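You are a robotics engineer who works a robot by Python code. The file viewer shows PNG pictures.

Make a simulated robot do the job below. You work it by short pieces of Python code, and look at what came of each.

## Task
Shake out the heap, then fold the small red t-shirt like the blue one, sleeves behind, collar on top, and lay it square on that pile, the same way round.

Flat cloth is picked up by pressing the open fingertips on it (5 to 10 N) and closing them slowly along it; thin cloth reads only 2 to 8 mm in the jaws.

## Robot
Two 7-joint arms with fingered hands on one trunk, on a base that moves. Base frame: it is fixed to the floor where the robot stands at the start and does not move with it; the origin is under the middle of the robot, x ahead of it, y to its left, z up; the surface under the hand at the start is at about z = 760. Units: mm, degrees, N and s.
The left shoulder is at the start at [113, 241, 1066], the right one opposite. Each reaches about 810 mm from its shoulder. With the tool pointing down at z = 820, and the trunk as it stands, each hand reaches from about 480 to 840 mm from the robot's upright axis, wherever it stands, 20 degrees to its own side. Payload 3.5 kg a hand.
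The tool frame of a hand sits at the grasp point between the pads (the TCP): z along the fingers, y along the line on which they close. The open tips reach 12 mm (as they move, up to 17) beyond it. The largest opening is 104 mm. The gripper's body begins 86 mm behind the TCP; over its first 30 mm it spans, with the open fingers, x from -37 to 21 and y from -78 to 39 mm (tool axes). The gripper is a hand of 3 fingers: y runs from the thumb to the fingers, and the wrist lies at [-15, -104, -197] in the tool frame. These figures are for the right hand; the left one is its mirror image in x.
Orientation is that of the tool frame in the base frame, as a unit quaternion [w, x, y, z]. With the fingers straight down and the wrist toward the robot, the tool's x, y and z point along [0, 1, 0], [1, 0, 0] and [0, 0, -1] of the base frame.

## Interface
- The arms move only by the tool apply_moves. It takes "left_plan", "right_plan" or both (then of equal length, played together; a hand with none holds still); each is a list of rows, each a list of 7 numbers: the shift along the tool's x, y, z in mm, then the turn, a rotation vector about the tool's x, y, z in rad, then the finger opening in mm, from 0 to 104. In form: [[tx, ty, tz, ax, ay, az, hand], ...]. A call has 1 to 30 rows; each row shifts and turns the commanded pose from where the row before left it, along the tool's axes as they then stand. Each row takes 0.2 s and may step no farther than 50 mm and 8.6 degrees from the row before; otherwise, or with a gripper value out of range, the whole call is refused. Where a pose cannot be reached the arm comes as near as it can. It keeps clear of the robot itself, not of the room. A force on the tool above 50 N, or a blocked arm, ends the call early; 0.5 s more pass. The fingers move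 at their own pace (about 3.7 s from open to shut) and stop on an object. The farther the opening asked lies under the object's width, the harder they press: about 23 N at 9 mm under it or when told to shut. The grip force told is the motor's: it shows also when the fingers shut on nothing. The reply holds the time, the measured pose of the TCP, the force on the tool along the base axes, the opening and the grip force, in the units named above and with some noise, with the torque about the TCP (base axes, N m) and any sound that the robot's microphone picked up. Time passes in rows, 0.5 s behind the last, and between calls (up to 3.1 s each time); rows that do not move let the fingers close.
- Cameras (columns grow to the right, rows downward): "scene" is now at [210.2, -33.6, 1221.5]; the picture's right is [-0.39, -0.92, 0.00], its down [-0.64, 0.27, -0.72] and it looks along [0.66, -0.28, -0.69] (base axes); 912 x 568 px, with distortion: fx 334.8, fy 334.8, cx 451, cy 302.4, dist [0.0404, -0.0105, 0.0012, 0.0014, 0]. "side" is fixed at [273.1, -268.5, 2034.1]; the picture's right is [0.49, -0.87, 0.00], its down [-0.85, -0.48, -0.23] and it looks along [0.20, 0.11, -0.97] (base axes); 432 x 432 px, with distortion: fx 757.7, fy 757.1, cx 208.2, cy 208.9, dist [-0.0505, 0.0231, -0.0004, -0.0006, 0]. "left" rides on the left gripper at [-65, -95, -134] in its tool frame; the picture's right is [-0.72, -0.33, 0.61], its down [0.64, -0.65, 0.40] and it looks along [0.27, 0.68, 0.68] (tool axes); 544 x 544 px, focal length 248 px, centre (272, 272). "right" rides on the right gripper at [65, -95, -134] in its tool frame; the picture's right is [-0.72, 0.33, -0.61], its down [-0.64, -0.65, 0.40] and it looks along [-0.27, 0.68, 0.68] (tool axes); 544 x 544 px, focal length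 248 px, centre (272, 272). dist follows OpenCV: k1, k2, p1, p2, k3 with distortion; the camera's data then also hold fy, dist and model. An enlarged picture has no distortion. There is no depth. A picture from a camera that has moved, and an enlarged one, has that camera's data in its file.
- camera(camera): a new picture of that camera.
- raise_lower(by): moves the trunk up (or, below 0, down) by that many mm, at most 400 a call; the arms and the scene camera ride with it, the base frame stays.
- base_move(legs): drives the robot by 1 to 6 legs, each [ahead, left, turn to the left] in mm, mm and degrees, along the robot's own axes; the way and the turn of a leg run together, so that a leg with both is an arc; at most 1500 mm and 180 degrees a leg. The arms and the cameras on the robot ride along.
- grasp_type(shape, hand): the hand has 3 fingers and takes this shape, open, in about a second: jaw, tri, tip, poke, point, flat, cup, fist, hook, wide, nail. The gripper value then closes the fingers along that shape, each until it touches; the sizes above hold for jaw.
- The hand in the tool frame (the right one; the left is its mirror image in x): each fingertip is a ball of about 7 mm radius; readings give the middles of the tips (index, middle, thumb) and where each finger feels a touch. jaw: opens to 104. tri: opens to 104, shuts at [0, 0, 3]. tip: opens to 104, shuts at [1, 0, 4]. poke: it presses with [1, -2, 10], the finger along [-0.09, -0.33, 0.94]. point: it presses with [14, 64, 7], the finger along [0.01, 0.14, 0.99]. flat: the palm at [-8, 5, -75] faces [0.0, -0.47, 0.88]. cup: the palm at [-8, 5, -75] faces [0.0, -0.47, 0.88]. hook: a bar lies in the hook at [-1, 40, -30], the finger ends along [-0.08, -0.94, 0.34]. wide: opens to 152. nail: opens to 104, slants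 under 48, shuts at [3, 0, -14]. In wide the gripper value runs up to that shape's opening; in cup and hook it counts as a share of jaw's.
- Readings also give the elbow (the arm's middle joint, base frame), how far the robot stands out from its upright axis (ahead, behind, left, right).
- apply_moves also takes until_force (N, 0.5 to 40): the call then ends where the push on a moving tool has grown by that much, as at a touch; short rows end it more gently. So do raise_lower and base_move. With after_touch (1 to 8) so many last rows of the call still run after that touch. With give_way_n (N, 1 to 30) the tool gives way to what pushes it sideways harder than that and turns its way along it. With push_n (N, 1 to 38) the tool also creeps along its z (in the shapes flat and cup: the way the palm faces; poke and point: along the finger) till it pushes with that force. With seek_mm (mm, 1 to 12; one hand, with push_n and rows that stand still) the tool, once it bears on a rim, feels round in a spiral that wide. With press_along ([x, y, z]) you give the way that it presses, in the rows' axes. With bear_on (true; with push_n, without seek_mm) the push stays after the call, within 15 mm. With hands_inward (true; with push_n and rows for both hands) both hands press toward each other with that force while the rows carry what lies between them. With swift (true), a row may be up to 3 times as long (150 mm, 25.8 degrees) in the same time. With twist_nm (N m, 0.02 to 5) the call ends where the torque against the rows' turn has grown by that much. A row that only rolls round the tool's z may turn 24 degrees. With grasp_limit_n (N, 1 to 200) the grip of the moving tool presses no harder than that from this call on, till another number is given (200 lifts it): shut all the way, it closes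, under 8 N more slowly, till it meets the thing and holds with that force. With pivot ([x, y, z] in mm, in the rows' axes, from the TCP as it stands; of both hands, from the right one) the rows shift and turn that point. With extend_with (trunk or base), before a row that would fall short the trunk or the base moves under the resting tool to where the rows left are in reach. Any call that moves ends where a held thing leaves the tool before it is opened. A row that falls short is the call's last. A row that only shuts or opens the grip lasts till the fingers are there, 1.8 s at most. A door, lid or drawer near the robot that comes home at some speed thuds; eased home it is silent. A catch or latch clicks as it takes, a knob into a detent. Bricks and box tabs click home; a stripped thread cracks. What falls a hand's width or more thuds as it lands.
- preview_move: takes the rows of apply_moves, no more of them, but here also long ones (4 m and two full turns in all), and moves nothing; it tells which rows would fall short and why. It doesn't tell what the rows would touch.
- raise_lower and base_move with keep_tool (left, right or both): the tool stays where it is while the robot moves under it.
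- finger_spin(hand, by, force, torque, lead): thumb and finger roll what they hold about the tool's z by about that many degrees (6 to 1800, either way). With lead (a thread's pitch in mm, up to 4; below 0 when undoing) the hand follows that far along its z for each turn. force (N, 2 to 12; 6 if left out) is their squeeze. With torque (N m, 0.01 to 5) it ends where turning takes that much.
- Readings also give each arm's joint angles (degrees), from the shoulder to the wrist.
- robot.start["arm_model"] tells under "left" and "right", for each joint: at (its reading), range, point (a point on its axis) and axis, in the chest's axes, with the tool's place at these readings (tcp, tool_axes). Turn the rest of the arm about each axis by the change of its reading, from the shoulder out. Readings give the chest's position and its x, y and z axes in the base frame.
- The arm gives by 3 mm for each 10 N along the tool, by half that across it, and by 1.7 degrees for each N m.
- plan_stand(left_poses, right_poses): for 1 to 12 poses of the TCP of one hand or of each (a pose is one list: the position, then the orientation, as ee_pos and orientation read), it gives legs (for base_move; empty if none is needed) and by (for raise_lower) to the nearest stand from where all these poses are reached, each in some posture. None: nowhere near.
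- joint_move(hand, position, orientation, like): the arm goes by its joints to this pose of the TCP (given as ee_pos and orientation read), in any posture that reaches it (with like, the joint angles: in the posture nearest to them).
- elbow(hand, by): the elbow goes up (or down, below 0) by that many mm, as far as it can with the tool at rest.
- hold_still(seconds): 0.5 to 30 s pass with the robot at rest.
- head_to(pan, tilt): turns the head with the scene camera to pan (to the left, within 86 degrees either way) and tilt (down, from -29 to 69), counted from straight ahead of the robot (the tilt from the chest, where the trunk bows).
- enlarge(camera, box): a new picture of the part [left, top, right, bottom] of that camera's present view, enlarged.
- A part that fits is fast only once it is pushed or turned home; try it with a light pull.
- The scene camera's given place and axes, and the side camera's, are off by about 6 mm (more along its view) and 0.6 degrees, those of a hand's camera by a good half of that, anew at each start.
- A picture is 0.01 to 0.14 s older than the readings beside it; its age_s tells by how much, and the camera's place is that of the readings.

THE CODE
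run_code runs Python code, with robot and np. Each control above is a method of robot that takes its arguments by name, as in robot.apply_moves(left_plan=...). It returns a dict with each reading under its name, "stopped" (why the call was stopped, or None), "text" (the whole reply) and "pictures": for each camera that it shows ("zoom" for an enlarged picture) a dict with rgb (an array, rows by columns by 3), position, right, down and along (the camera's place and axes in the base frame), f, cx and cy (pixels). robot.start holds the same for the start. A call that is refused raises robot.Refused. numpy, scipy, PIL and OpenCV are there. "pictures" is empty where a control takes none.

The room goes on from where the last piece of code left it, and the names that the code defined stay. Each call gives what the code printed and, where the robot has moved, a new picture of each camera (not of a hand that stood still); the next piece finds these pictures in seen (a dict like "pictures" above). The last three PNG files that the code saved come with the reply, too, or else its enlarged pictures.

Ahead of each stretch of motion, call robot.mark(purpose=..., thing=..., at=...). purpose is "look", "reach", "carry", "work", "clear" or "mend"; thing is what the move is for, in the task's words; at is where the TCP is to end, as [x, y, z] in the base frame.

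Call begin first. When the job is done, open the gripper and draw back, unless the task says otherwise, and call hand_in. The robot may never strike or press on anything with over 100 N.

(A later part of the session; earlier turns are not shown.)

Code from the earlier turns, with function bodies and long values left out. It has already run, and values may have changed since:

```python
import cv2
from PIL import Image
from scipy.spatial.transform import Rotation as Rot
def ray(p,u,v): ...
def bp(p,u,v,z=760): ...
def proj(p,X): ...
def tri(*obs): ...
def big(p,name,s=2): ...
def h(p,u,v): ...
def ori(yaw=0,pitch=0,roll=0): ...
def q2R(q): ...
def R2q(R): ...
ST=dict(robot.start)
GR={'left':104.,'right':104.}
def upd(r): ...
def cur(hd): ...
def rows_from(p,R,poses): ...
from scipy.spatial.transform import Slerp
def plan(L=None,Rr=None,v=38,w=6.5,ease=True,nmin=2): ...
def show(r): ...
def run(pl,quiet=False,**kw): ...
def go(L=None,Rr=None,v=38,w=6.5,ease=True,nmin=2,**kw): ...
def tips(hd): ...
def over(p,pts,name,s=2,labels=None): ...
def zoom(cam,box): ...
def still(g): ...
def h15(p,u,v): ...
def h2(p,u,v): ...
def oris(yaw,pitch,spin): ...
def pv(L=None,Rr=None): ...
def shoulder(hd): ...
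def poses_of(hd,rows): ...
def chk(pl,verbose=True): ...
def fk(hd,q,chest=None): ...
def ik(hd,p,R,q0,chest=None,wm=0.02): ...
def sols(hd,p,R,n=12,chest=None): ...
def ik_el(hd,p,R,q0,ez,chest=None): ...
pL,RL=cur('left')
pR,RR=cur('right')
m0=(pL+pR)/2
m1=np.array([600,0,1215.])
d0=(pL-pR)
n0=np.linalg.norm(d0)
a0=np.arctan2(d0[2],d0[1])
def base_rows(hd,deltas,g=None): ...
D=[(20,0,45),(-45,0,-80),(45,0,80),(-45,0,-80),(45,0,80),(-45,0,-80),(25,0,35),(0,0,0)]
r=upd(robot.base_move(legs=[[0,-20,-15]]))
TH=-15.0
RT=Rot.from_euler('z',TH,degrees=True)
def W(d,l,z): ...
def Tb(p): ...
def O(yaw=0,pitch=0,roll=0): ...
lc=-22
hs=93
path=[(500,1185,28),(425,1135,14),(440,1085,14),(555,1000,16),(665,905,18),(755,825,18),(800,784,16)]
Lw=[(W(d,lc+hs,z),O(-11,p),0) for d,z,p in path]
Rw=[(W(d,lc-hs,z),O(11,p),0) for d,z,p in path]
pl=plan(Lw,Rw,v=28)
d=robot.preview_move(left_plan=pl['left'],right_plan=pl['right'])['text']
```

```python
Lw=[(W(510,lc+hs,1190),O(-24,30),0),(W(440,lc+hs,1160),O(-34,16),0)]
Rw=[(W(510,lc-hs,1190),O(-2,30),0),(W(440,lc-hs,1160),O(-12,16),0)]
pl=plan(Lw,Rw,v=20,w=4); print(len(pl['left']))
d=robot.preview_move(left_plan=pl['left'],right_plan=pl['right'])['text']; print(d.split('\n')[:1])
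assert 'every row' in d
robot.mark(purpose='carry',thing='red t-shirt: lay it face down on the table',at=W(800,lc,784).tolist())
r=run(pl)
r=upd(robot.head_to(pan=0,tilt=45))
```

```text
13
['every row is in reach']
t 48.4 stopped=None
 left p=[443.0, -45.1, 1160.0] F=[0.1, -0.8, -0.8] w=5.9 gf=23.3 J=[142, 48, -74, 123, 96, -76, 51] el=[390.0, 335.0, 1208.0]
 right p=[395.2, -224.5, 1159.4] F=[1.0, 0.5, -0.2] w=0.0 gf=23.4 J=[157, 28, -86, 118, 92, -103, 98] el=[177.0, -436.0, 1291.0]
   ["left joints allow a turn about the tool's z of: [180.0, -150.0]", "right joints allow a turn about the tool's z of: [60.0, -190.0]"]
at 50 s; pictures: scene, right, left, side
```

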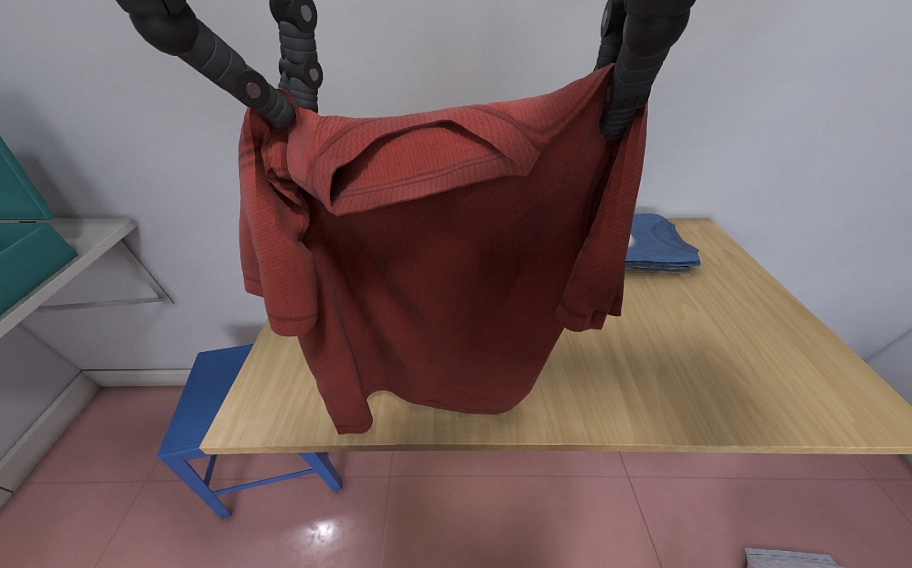

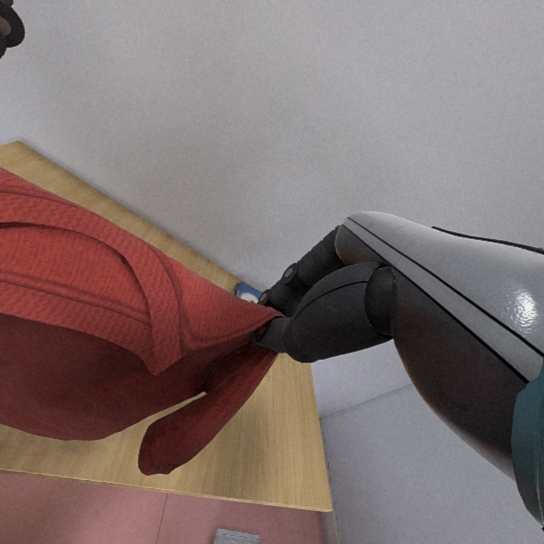

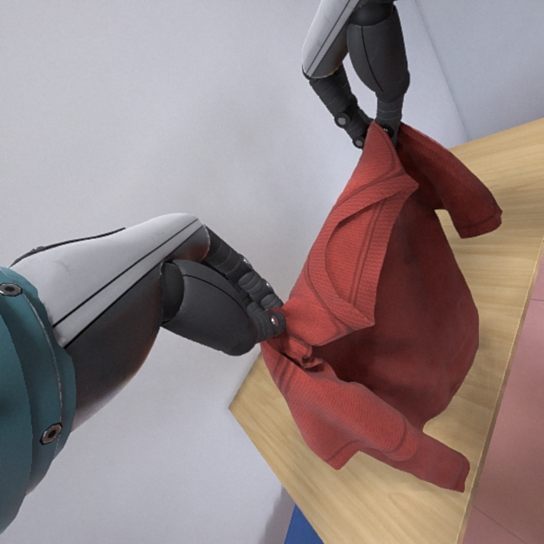

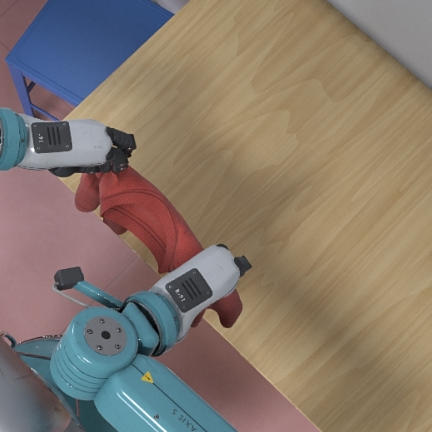

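```python
path=[(425,-45,1145,15,-30,-8),(418,-40,1112,14,-26,-4),(440,15,1085,14,-20,2),(500,35,1045,15,-15,8),(580,25,990,16,-12,10),(680,15,905,18,-11,11)]
Lw=[(W(d,lc+dl+hs,z),O(a,p),0) for d,dl,z,p,a,b in path]; Rw=[(W(d,lc+dl-hs,z),O(b,p),0) for d,dl,z,p,a,b in path]
pl=plan(Lw,Rw,v=24); print(len(pl['left']))
d=robot.preview_move(left_plan=pl['left'],right_plan=pl['right'])['text']; print(d.split('\n')[:1])
assert 'every row' in d
r=run(pl)
```

```text
21
['every row is in reach']
t 55.2 stopped=None
 left p=[679.4, -92.2, 905.0] F=[-0.6, -0.5, 0.1] w=5.9 gf=22.5 J=[112, 35, -101, 100, 42, -56, 74] el=[462.0, 257.0, 1095.0]
 right p=[630.9, -273.2, 905.3] F=[0.5, 0.4, 0.3] w=0.0 gf=23.1 J=[116, 29, -106, 97, 44, -54, 78] el=[275.0, -470.0, 1113.0]
   ["left joints allow a turn about the tool's z of: [30.0, -120.0]", "right joints allow a turn about the tool's z of: [120.0, -30.0]"]
at 55 s; pictures: scene, right, left, side
```

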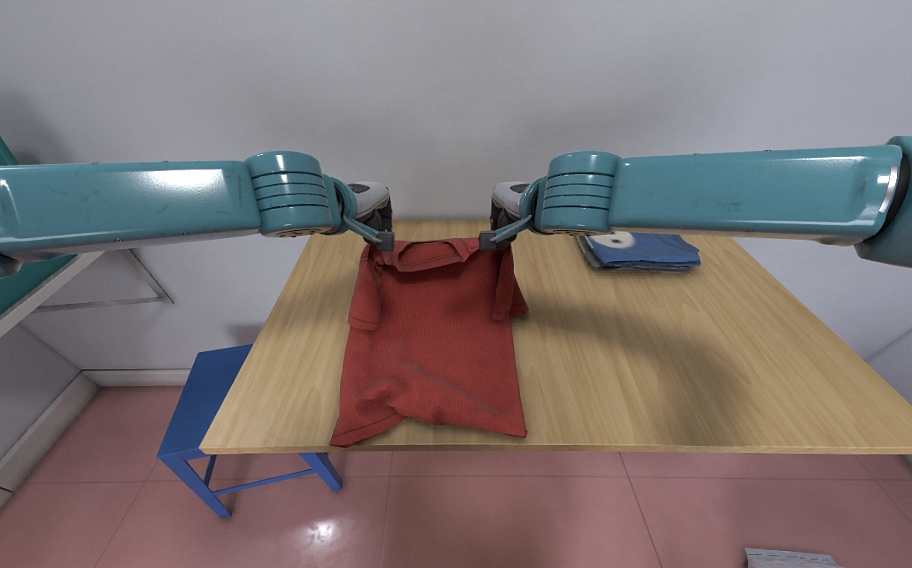

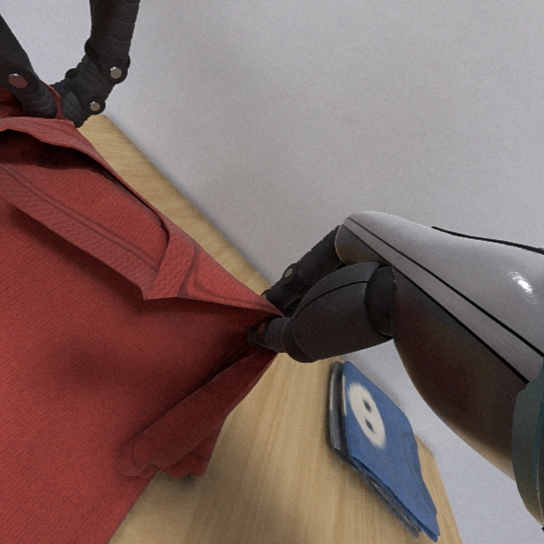

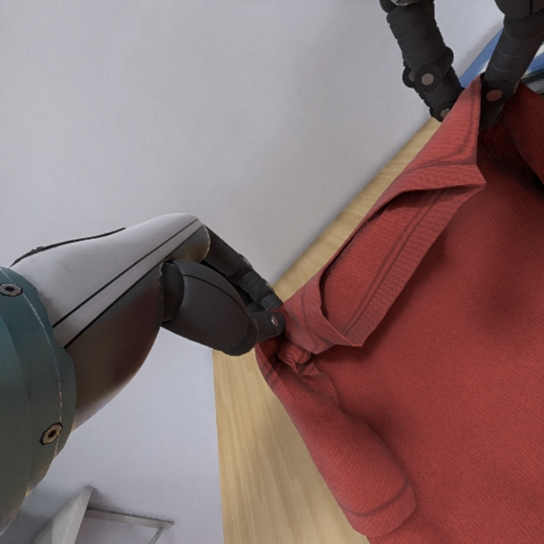

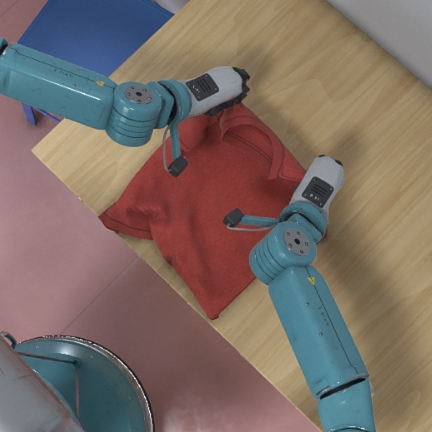

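```python
path=[(750,15,850,20,-11,11),(800,15,810,22,-11,11),(822,15,784,22,-11,11)]
Lw=[(W(d,lc+dl+hs,z),O(a,p),0) for d,dl,z,p,a,b in path]; Rw=[(W(d,lc+dl-hs,z),O(b,p),0) for d,dl,z,p,a,b in path]
pl=plan(Lw,Rw,v=22); print(len(pl['left']))
d=robot.preview_move(left_plan=pl['left'],right_plan=pl['right'])['text']; print(d.split('\n')[:1])
assert 'every row' in d
r=run(pl)
ZA=zoom('scene',[310,240,570,450]); big(ZA,'a.png',1.4)
```

```text
11
['every row is in reach']
t 58.8 stopped=None
 left p=[815.2, -129.7, 783.6] F=[-0.6, 0.2, 0.6] w=5.9 gf=23.1 J=[95, 10, -104, 40, 47, -22, 57] el=[461.0, 128.0, 1008.0]
 right p=[767.9, -309.0, 784.8] F=[0.8, 0.4, 0.5] w=0.0 gf=22.9 J=[96, 4, -109, 34, 51, -21, 58] el=[331.0, -352.0, 1010.0]
   ["left joints allow a turn about the tool's z of: [0.0, -40.0]", "right joints allow a turn about the tool's z of: [30.0, 0.0]"]
at 59 s; pictures: scene, right, left, side, a.png
```

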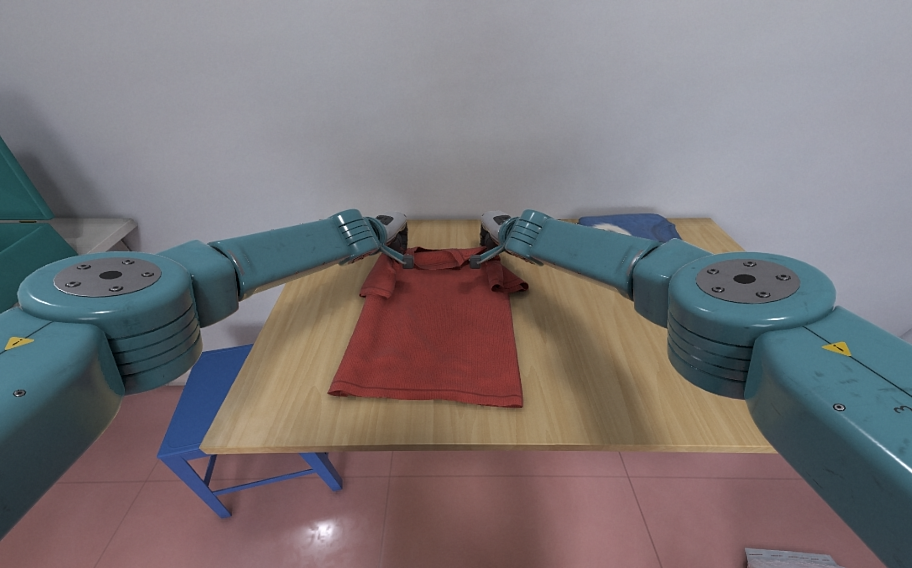

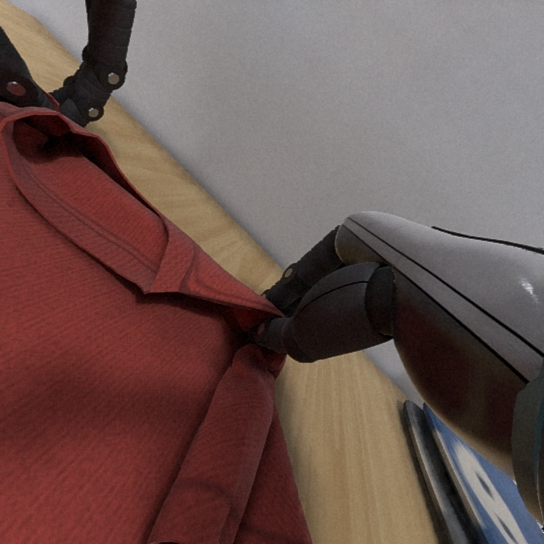

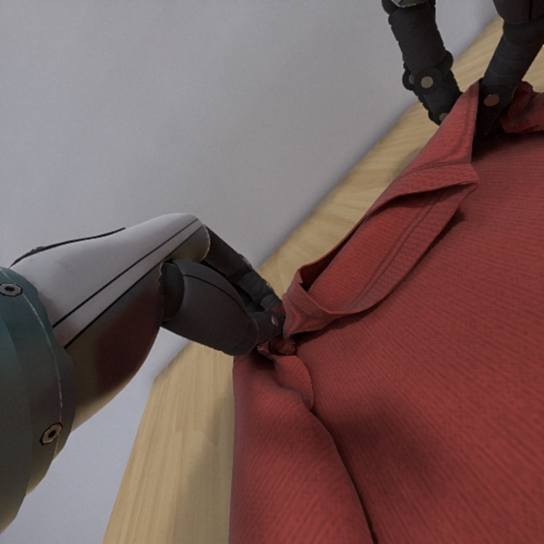

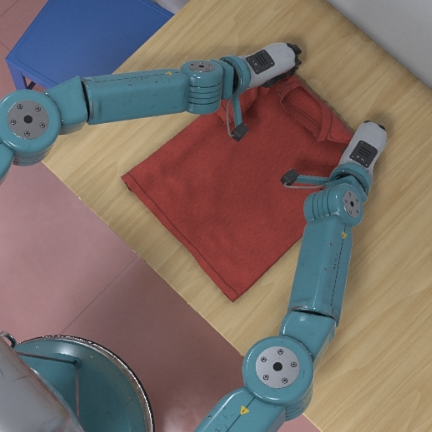

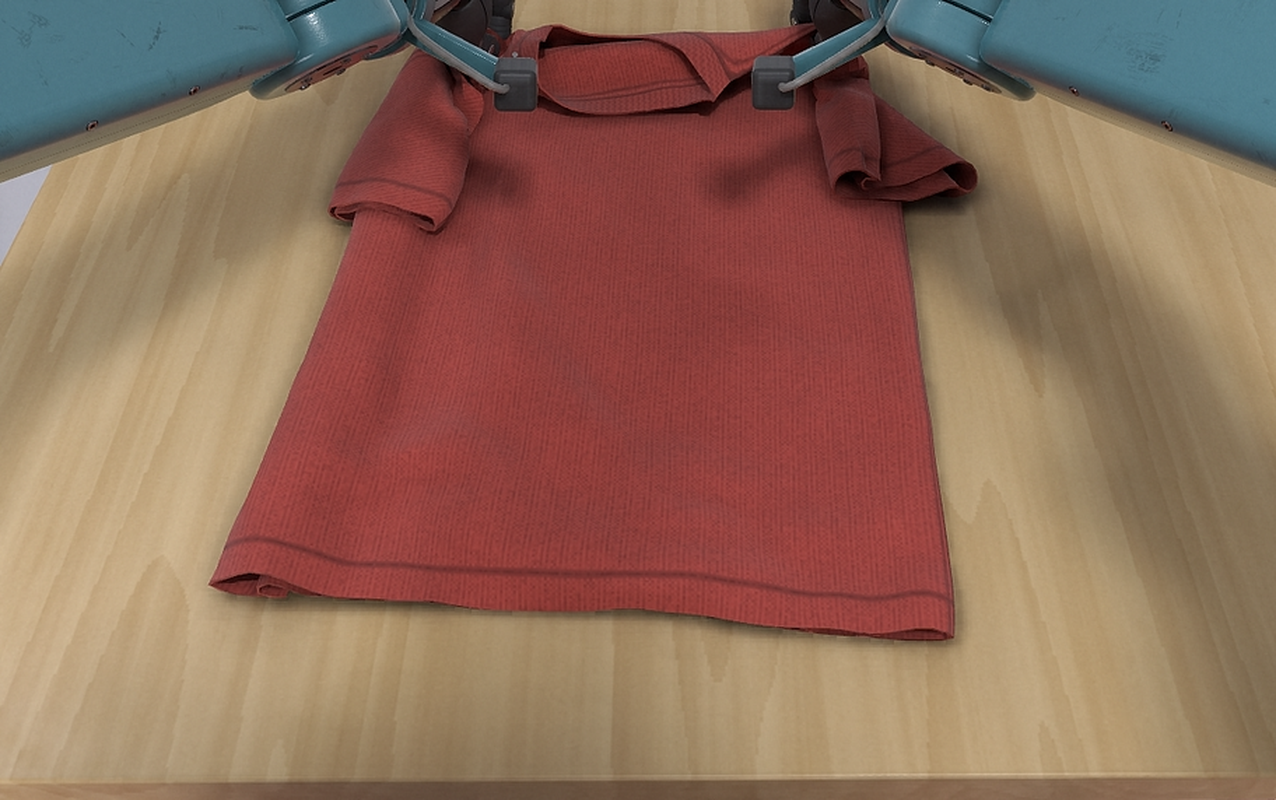

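```python
def tb(p,u,v,z=762,s=1): return Tb(bp(p,u/s,v/s,z))
for n,uv in dict(hl=(210,584),hr=(954,637),armL=(354,220),armR=(902,203),slL=(331,212),slR=(977,178),edge=(640,778)).items(): print(n,tb(ZA,*uv,s=1.4))
print('side',tb(seen['side'],122,178),tb(seen['side'],232,302))
def both(path,l0=None):
    return [(W(d,lc+15+hs+dl,z),O(-yw,p),g) for d,dl,z,p,yw,g in path],[(W(d,lc+15-hs-dl,z),O(yw,p),g) for d,dl,z,p,yw,g in path]
Lw,Rw=both([(830,0,784,26,11,16),(842,0,788,32,11,30),(866,0,790,40,11,36),(880,0,815,44,11,40),(830,60,900,36,25,44),(700,170,960,24,45,44)])
pl=plan(Lw,Rw,v=18,w=4); print(len(pl['left']))
d=robot.preview_move(left_plan=pl['left'],right_plan=pl['right'])['text']; print(d.split('\n')[:2])
```

```text
hl [483.2 165.8 762. ]
hr [ 458.9 -127.1  762. ]
armL [691.3 144.8 762. ]
armR [ 702.5 -137.9  762. ]
slL [697.3 157.7 762. ]
slR [ 721.6 -180.2  762. ]
edge [405.3  -6.8 762. ]
side [481.1 167.8 762. ] [ 460.7 -119.3  762. ]
25
['left hand would fall short: row 6 (row 6: the arm is stretched; short by 14.0 mm and 3.0 degrees; another posture of the arm reaches the last pose; with extend_with the robot looks for a place from which the rows are in reach)', 'right hand would fall short: row 5, 6, 7 (row 5: the arm is stretched; short by 10.0 mm and 3.0 degrees; another posture of the arm reaches the last pose; with extend_with the robot looks for a place from which the rows are in reach)']
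at 59 s; pictures: scene, side
```

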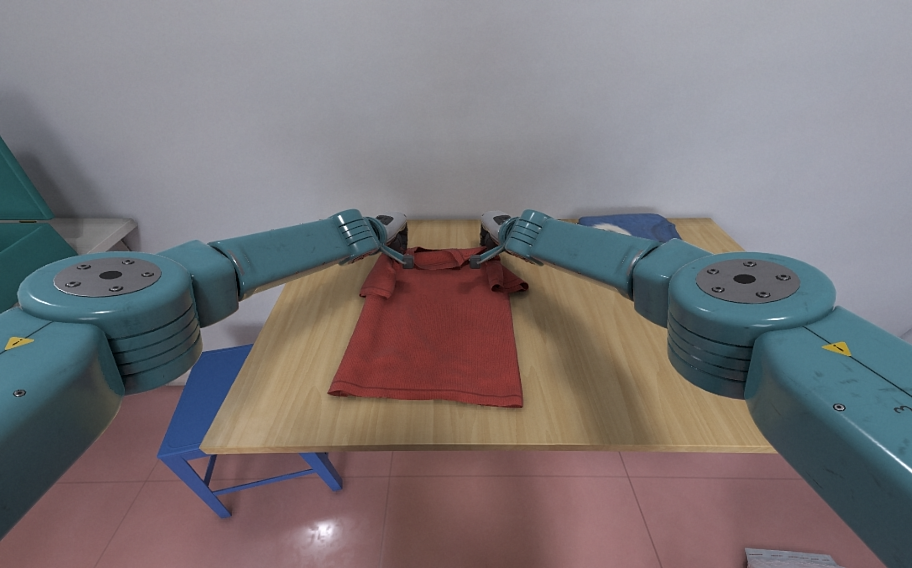

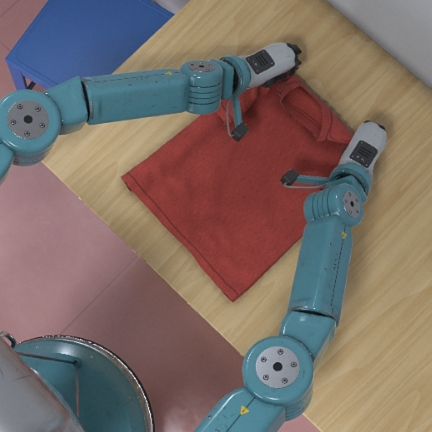

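```python
robot.mark(purpose='work',thing='red t-shirt: step closer to reach its shoulders',at=W(822,lc+15,784).tolist())
r=upd(robot.base_move(legs=[[75,20,0]],keep_tool='both')); show(r); print(r['robot x, y, heading'],r['chest position'])
Lw,Rw=both([(830,0,783,24,11,16),(842,0,786,28,11,30),(868,0,787,32,11,36),(884,0,815,34,11,40),(840,50,890,28,25,44),(740,150,930,20,45,44)])
pl=plan(Lw,Rw,v=18,w=4); print(len(pl['left']))
d=robot.preview_move(left_plan=pl['left'],right_plan=pl['right'])['text']; print(d.split('\n')[:2])
assert 'every row' in d
# slow the first rows so that the fingers have time to open
pl=plan(Lw[:3],Rw[:3],v=6,w=2,ease=False)
robot.mark(purpose='clear',thing='red t-shirt: let go of its shoulders',at=W(740,0,930).tolist())
r=run(pl,quiet=True)
r=go(Lw[3:],Rw[3:],v=30)
```

```text
t 61.6 stopped=None
 left p=[815.9, -129.2, 784.0] F=[0.6, 0.2, -0.6] w=5.9 gf=22.9 J=[94, 23, -100, 74, 23, -41, 79] el=[544.0, 196.0, 1008.0]
 right p=[768.5, -309.0, 784.7] F=[1.1, 0.3, 0.6] w=0.0 gf=23.0 J=[98, 23, -106, 74, 23, -39, 83] el=[370.0, -447.0, 1022.0]
[73.0, -22.1, -15.2] [165.2, -44.5, 1072.0]
21
['every row is in reach', 'left fingertips at the last pose, as now bent (base frame): [[779.0, 27.0, 930.0], [790.0, 34.0, 930.0], [776.0, 41.0, 928.0]]']
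t 67.2 stopped=None
 left p=[776.0, 36.4, 927.3] F=[0.1, -0.3, 0.6] w=41.5 gf=0.1 J=[142, 45, -147, 88, 0, 20, 108] el=[487.0, 328.0, 1181.0]
 right p=[649.9, -432.9, 929.1] F=[0.4, -0.6, 0.1] w=42.5 gf=0.1 J=[142, 46, -147, 86, 1, 22, 107] el=[253.0, -530.0, 1181.0]
   ["left joints allow a turn about the tool's z of: [70.0, 0.0]", "right joints allow a turn about the tool's z of: [10.0, -70.0]"]
at 67 s; pictures: scene, right, left, side
```

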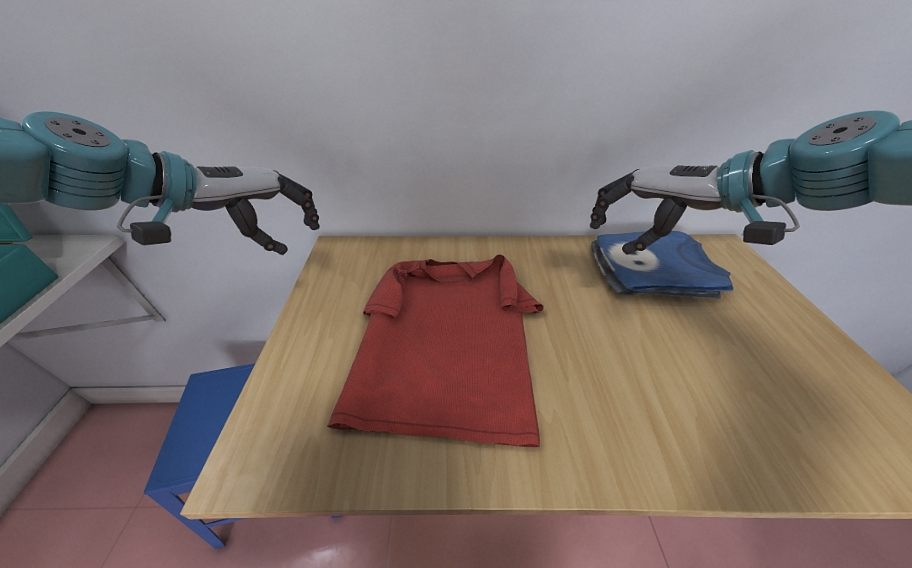

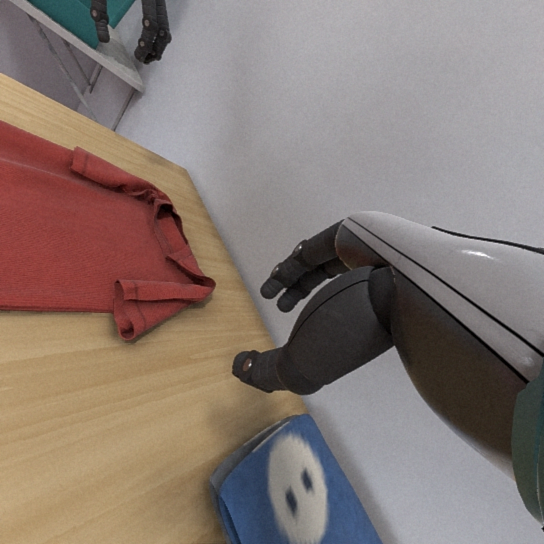

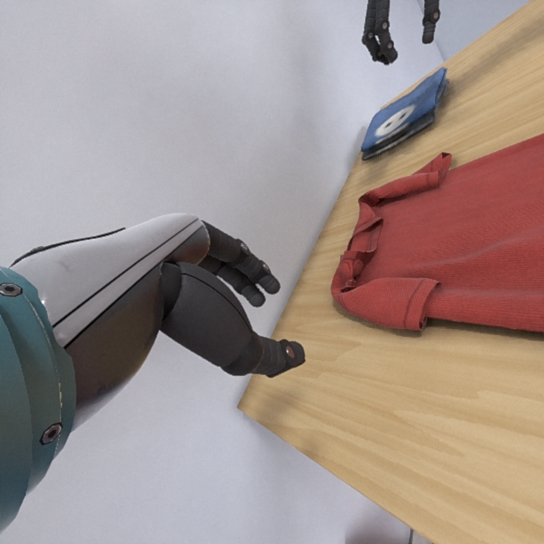

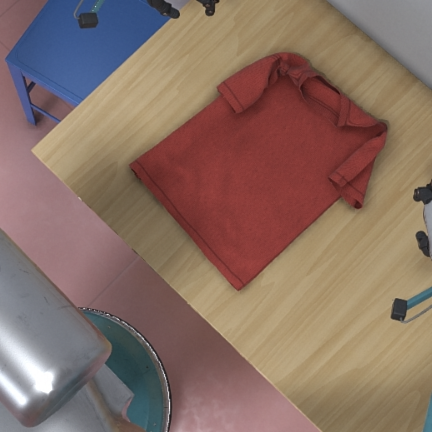

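```python
def ortho(p,d0,d1,l0,l1,z=764,s=2.0,name=None,grid=50,pts=()):
    H=int((d1-d0)*s);Wd=int((l1-l0)*s)
    dd,ll=np.meshgrid(d1-np.arange(H)/s,l1-np.arange(Wd)/s,indexing='ij')
    X=RT.apply(np.stack([dd.ravel(),ll.ravel(),np.full(dd.size,z)],1))-p['position']
    zc=X@p['along']; x=X@p['right']/zc; y=X@p['down']/zc
    if p.get('dist') is not None:
        k1,k2,p1,p2,k3=p['dist']; r2=x*x+y*y; k=1+k1*r2+k2*r2*r2
        x,y=x*k+2*p1*x*y+p2*(r2+2*x*x),y*k+p1*(r2+2*y*y)+2*p2*x*y
    u=(x*p['f']+p['cx']).reshape(H,Wd).astype('f4');v=(y*p.get('fy',p['f'])+p['cy']).reshape(H,Wd).astype('f4')
    im=cv2.remap(np.ascontiguousarray(p['rgb']),u,v,cv2.INTER_CUBIC)
    if grid:
        for d in range(int(np.ceil(d0/grid))*grid,int(d1)+1,grid):
            cv2.putText(im,str(d),(2,int((d1-d)*s)+4),0,.45,(255,255,0),1)
            for l in range(int(np.ceil(l0/grid))*grid,int(l1)+1,grid): cv2.drawMarker(im,(int((l1-l)*s),int((d1-d)*s)),(0,255,255),cv2.MARKER_CROSS,7,1)
        for l in range(int(np.ceil(l0/grid))*grid,int(l1)+1,grid): cv2.putText(im,str(l),(int((l1-l)*s)-14,H-5),0,.45,(255,255,0),1)
    for q in pts: cv2.circle(im,(int((l1-q[1])*s),int((d1-q[0])*s)),5,(0,255,0),1)
    if name: Image.fromarray(im).save(name)
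    return im
ZS=zoom('side',[205,30,405,230]); ortho(ZS,660,900,-220,200,s=3,name='a.png')
ZA=zoom('scene',[352,240,552,340]); big(ZA,'b.png',1.5)
ZL=zoom('left',[320,215,450,345]); big(ZL,'c.png',1.8)
```

```text
at 67 s; pictures: a.png, b.png, c.png
```

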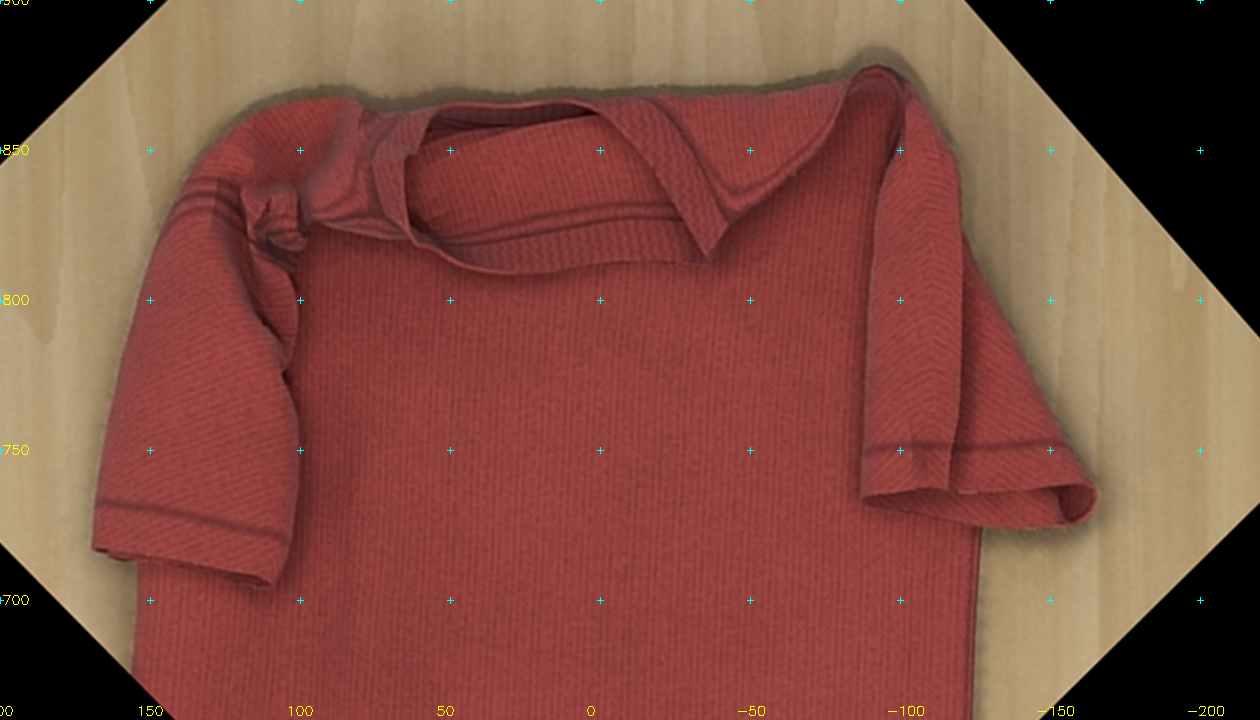

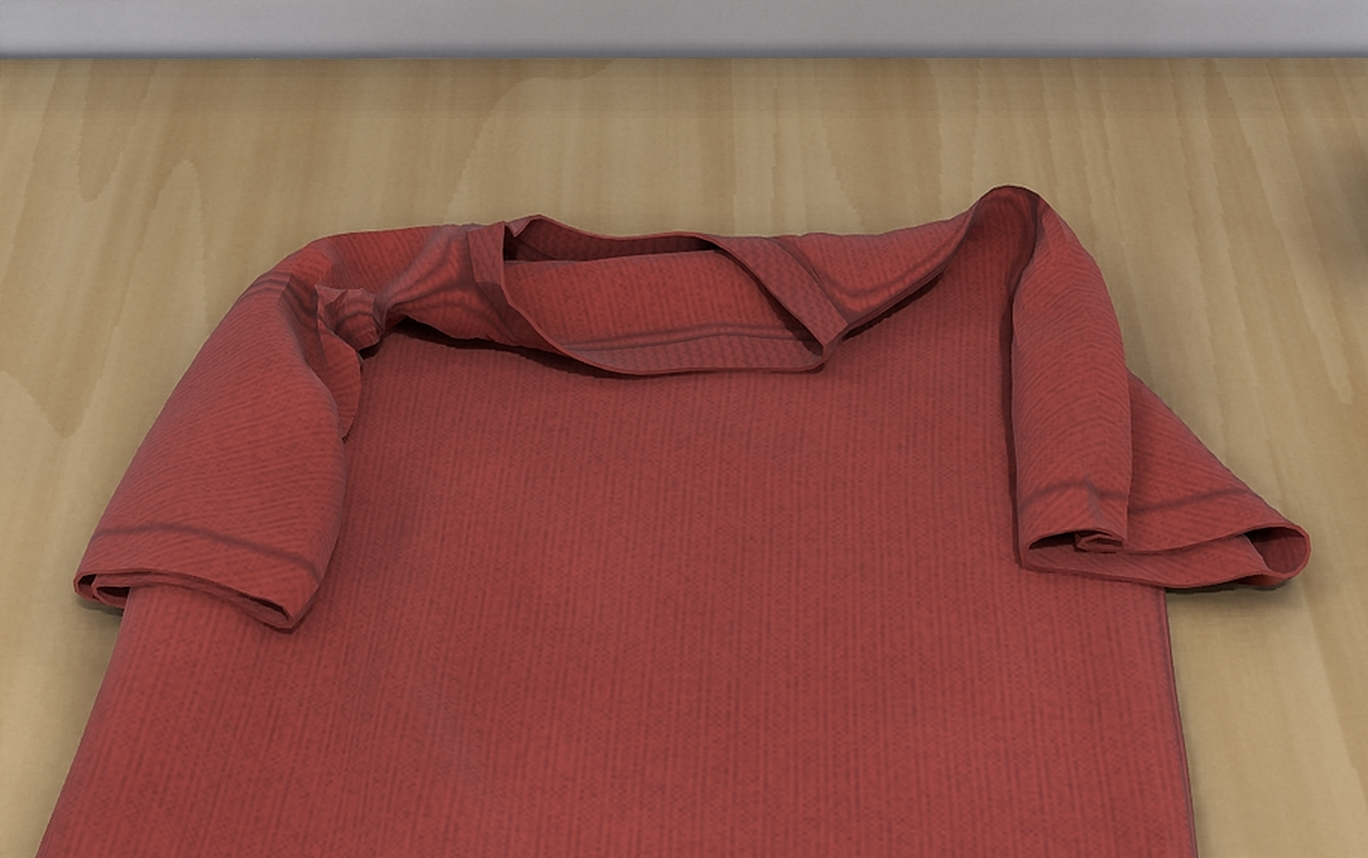

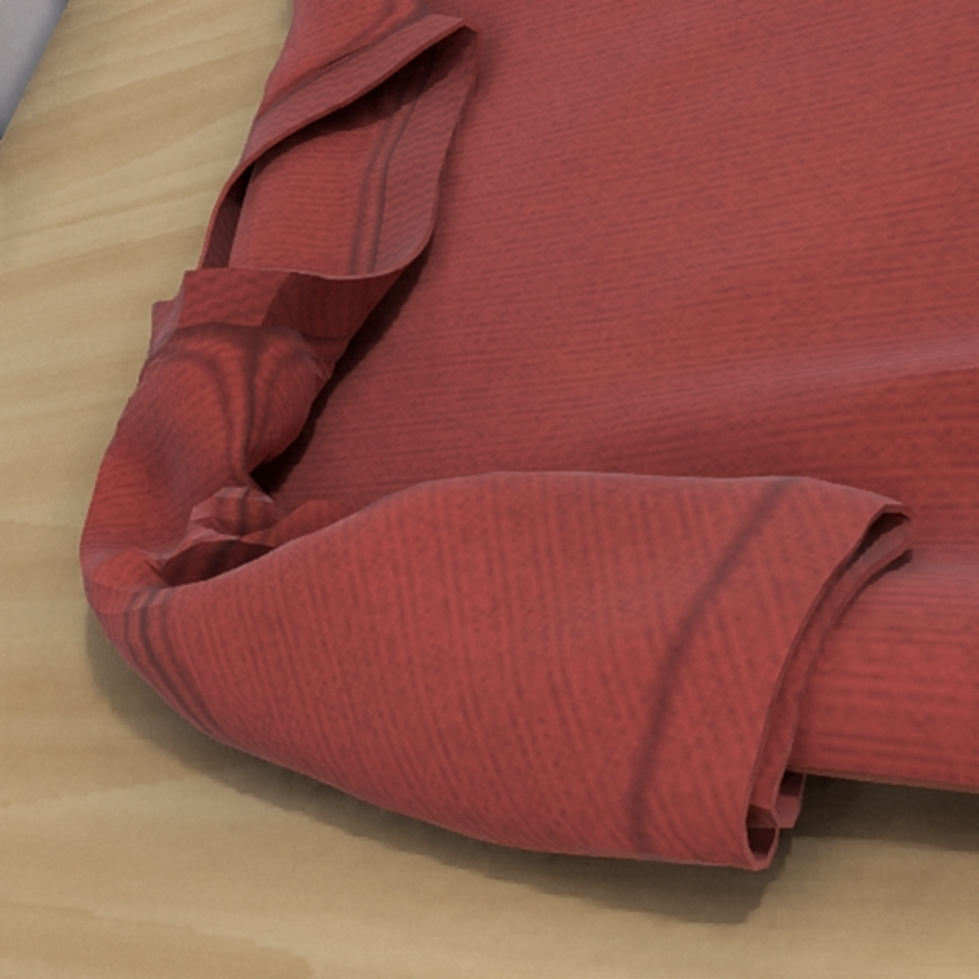

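```python
ZB=zoom('side',[0,232,200,432]); 
bx,by,_=ST['robot x, y, heading']
over(ZB,[[bx,by,0],[bx,by,300],[bx,by,760]]+[np.array([bx,by,0])+W(r_,0,z) for z in(250,760) for r_ in (100,200,240,330)],'a.png',2,labels=['0','300','760']+['%d@%d'%(r_,z) for z in(250,760) for r_ in (100,200,240,330)])
ZR=zoom('right',[100,240,230,370]); big(ZR,'b.png',1.8)
def t3(*o):
    X,e=tri(*[(p,u/s,v/s) for p,u,v,s in o]); return Tb(X),e
print('L cuff inner',t3((ZA,290,628,1.5),(ZL,912,548,1.8)))
print('L cuff inner top',t3((ZA,287,608,1.5),(ZL,890,505,1.8)))
print('L cuff outer',t3((ZA,75,582,1.5),(ZL,760,868,1.8)))
print('collar R tip',t3((ZA,824,368,1.5),(ZL,475,30,1.8)))
print(ST['stands out'])
```

```text
L cuff inner (array([712.3, 100.1, 764.6]), [4.3, 4.3])
L cuff inner top (array([711.3,  99.6, 774.3]), [4.8, 4.8])
L cuff outer (array([720.9, 158.1, 772.7]), [3.5, 3.5])
collar R tip (array([816.2, -47.9, 768.5]), [6.3, 6.3])
[710.0, 240.0, 520.0, 520.0]
at 67 s; pictures: a.png, b.png
```

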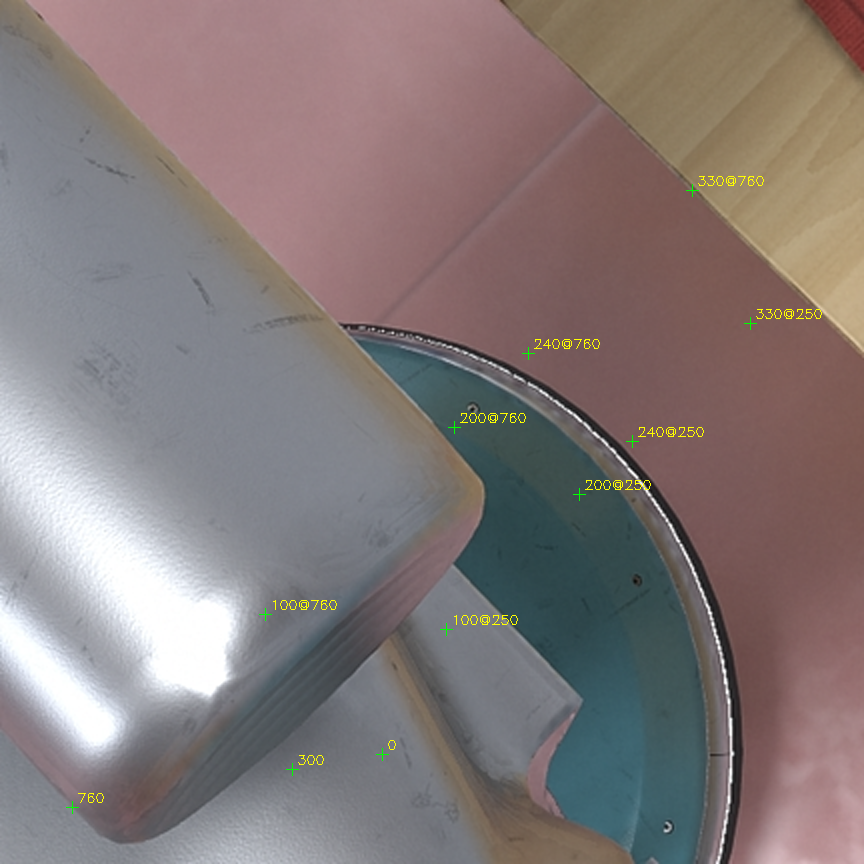

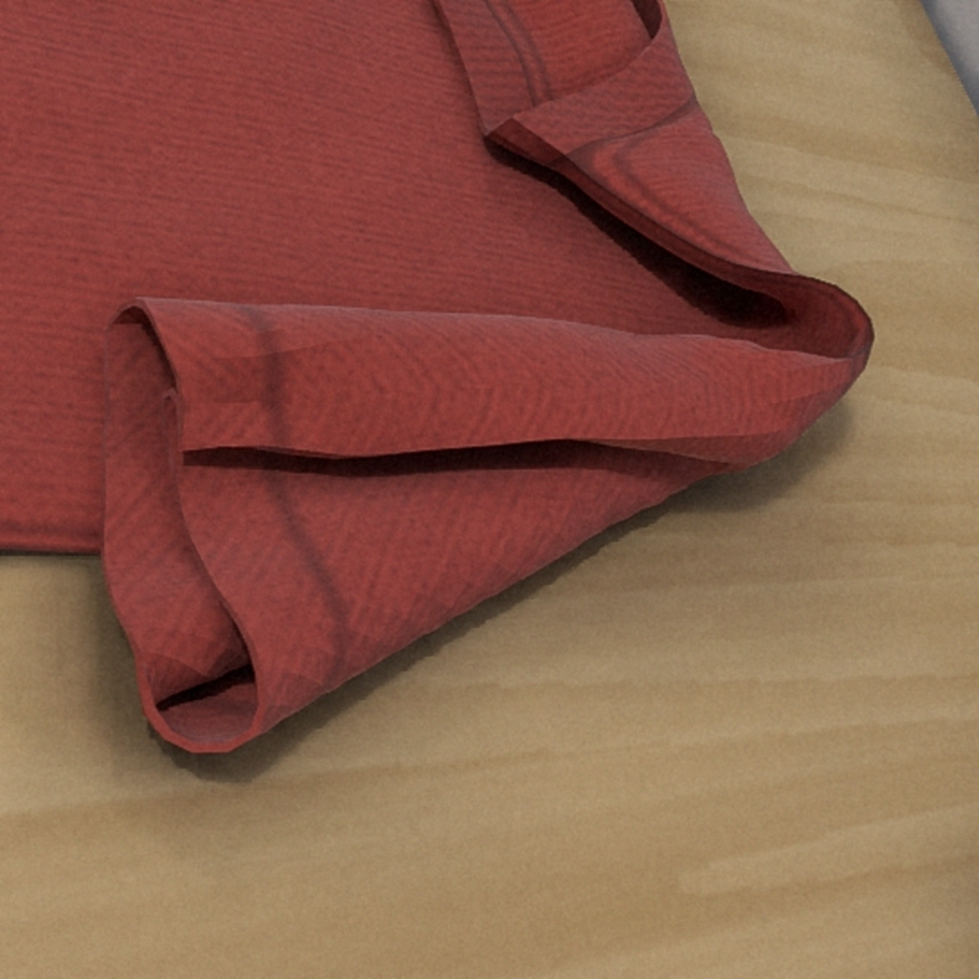

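```python
TT=np.r_[tips('left'),tips('right')]
def tile(items,name,size=440):
    ims=[]
    for p,pts in items:
        s=size/p['rgb'].shape[0]; over(p,pts,'tmp.png',s); im=np.array(Image.open('tmp.png')); ims.append(im[:size])
    Image.fromarray(np.concatenate(ims,1)).save(name); import os; os.remove('tmp.png')
C1=zoom('scene',[255,195,345,265]);C2=zoom('scene',[575,195,665,265])
C3=zoom('side',[150,0,230,80]);C4=zoom('side',[352,178,432,258])
C5=zoom('left',[355,0,445,90]);C6=zoom('right',[85,0,175,90])
tile([(C1,TT),(C2,TT)],'a.png',572); tile([(C3,TT),(C4,TT)],'b.png',648); tile([(C5,TT),(C6,TT)],'c.png',544)
for c in (C1,C2,C3,C4,C5,C6): print(proj(c,TT).round(0).tolist(), c['rgb'].shape)
```

```text
[[573.0, 233.0], [526.0, 200.0], [318.0, 430.0], [2839.0, 225.0], [2880.0, 189.0], [3091.0, 415.0]] (572, 912, 3)
[[-2027.0, 231.0], [-2075.0, 198.0], [-2284.0, 428.0], [244.0, 223.0], [285.0, 187.0], [497.0, 413.0]] (572, 912, 3)
[[355.0, 65.0], [352.0, 13.0], [167.0, 81.0], [1470.0, 1069.0], [1532.0, 1066.0], [1485.0, 1276.0]] (432, 432, 3)
[[-729.0, -890.0], [-732.0, -941.0], [-916.0, -874.0], [384.0, 112.0], [446.0, 109.0], [399.0, 319.0]] (432, 432, 3)
[[-498.0, 1732.0], [-590.0, 1812.0], [-351.0, 2166.0], [256.0, 325.0], [218.0, 345.0], [468.0, 212.0]] (544, 544, 3)
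[[366.0, 339.0], [399.0, 352.0], [149.0, 225.0], [1117.0, 1746.0], [1212.0, 1824.0], [972.0, 2173.0]] (544, 544, 3)
at 67 s; pictures: a.png, b.png, c.png
```

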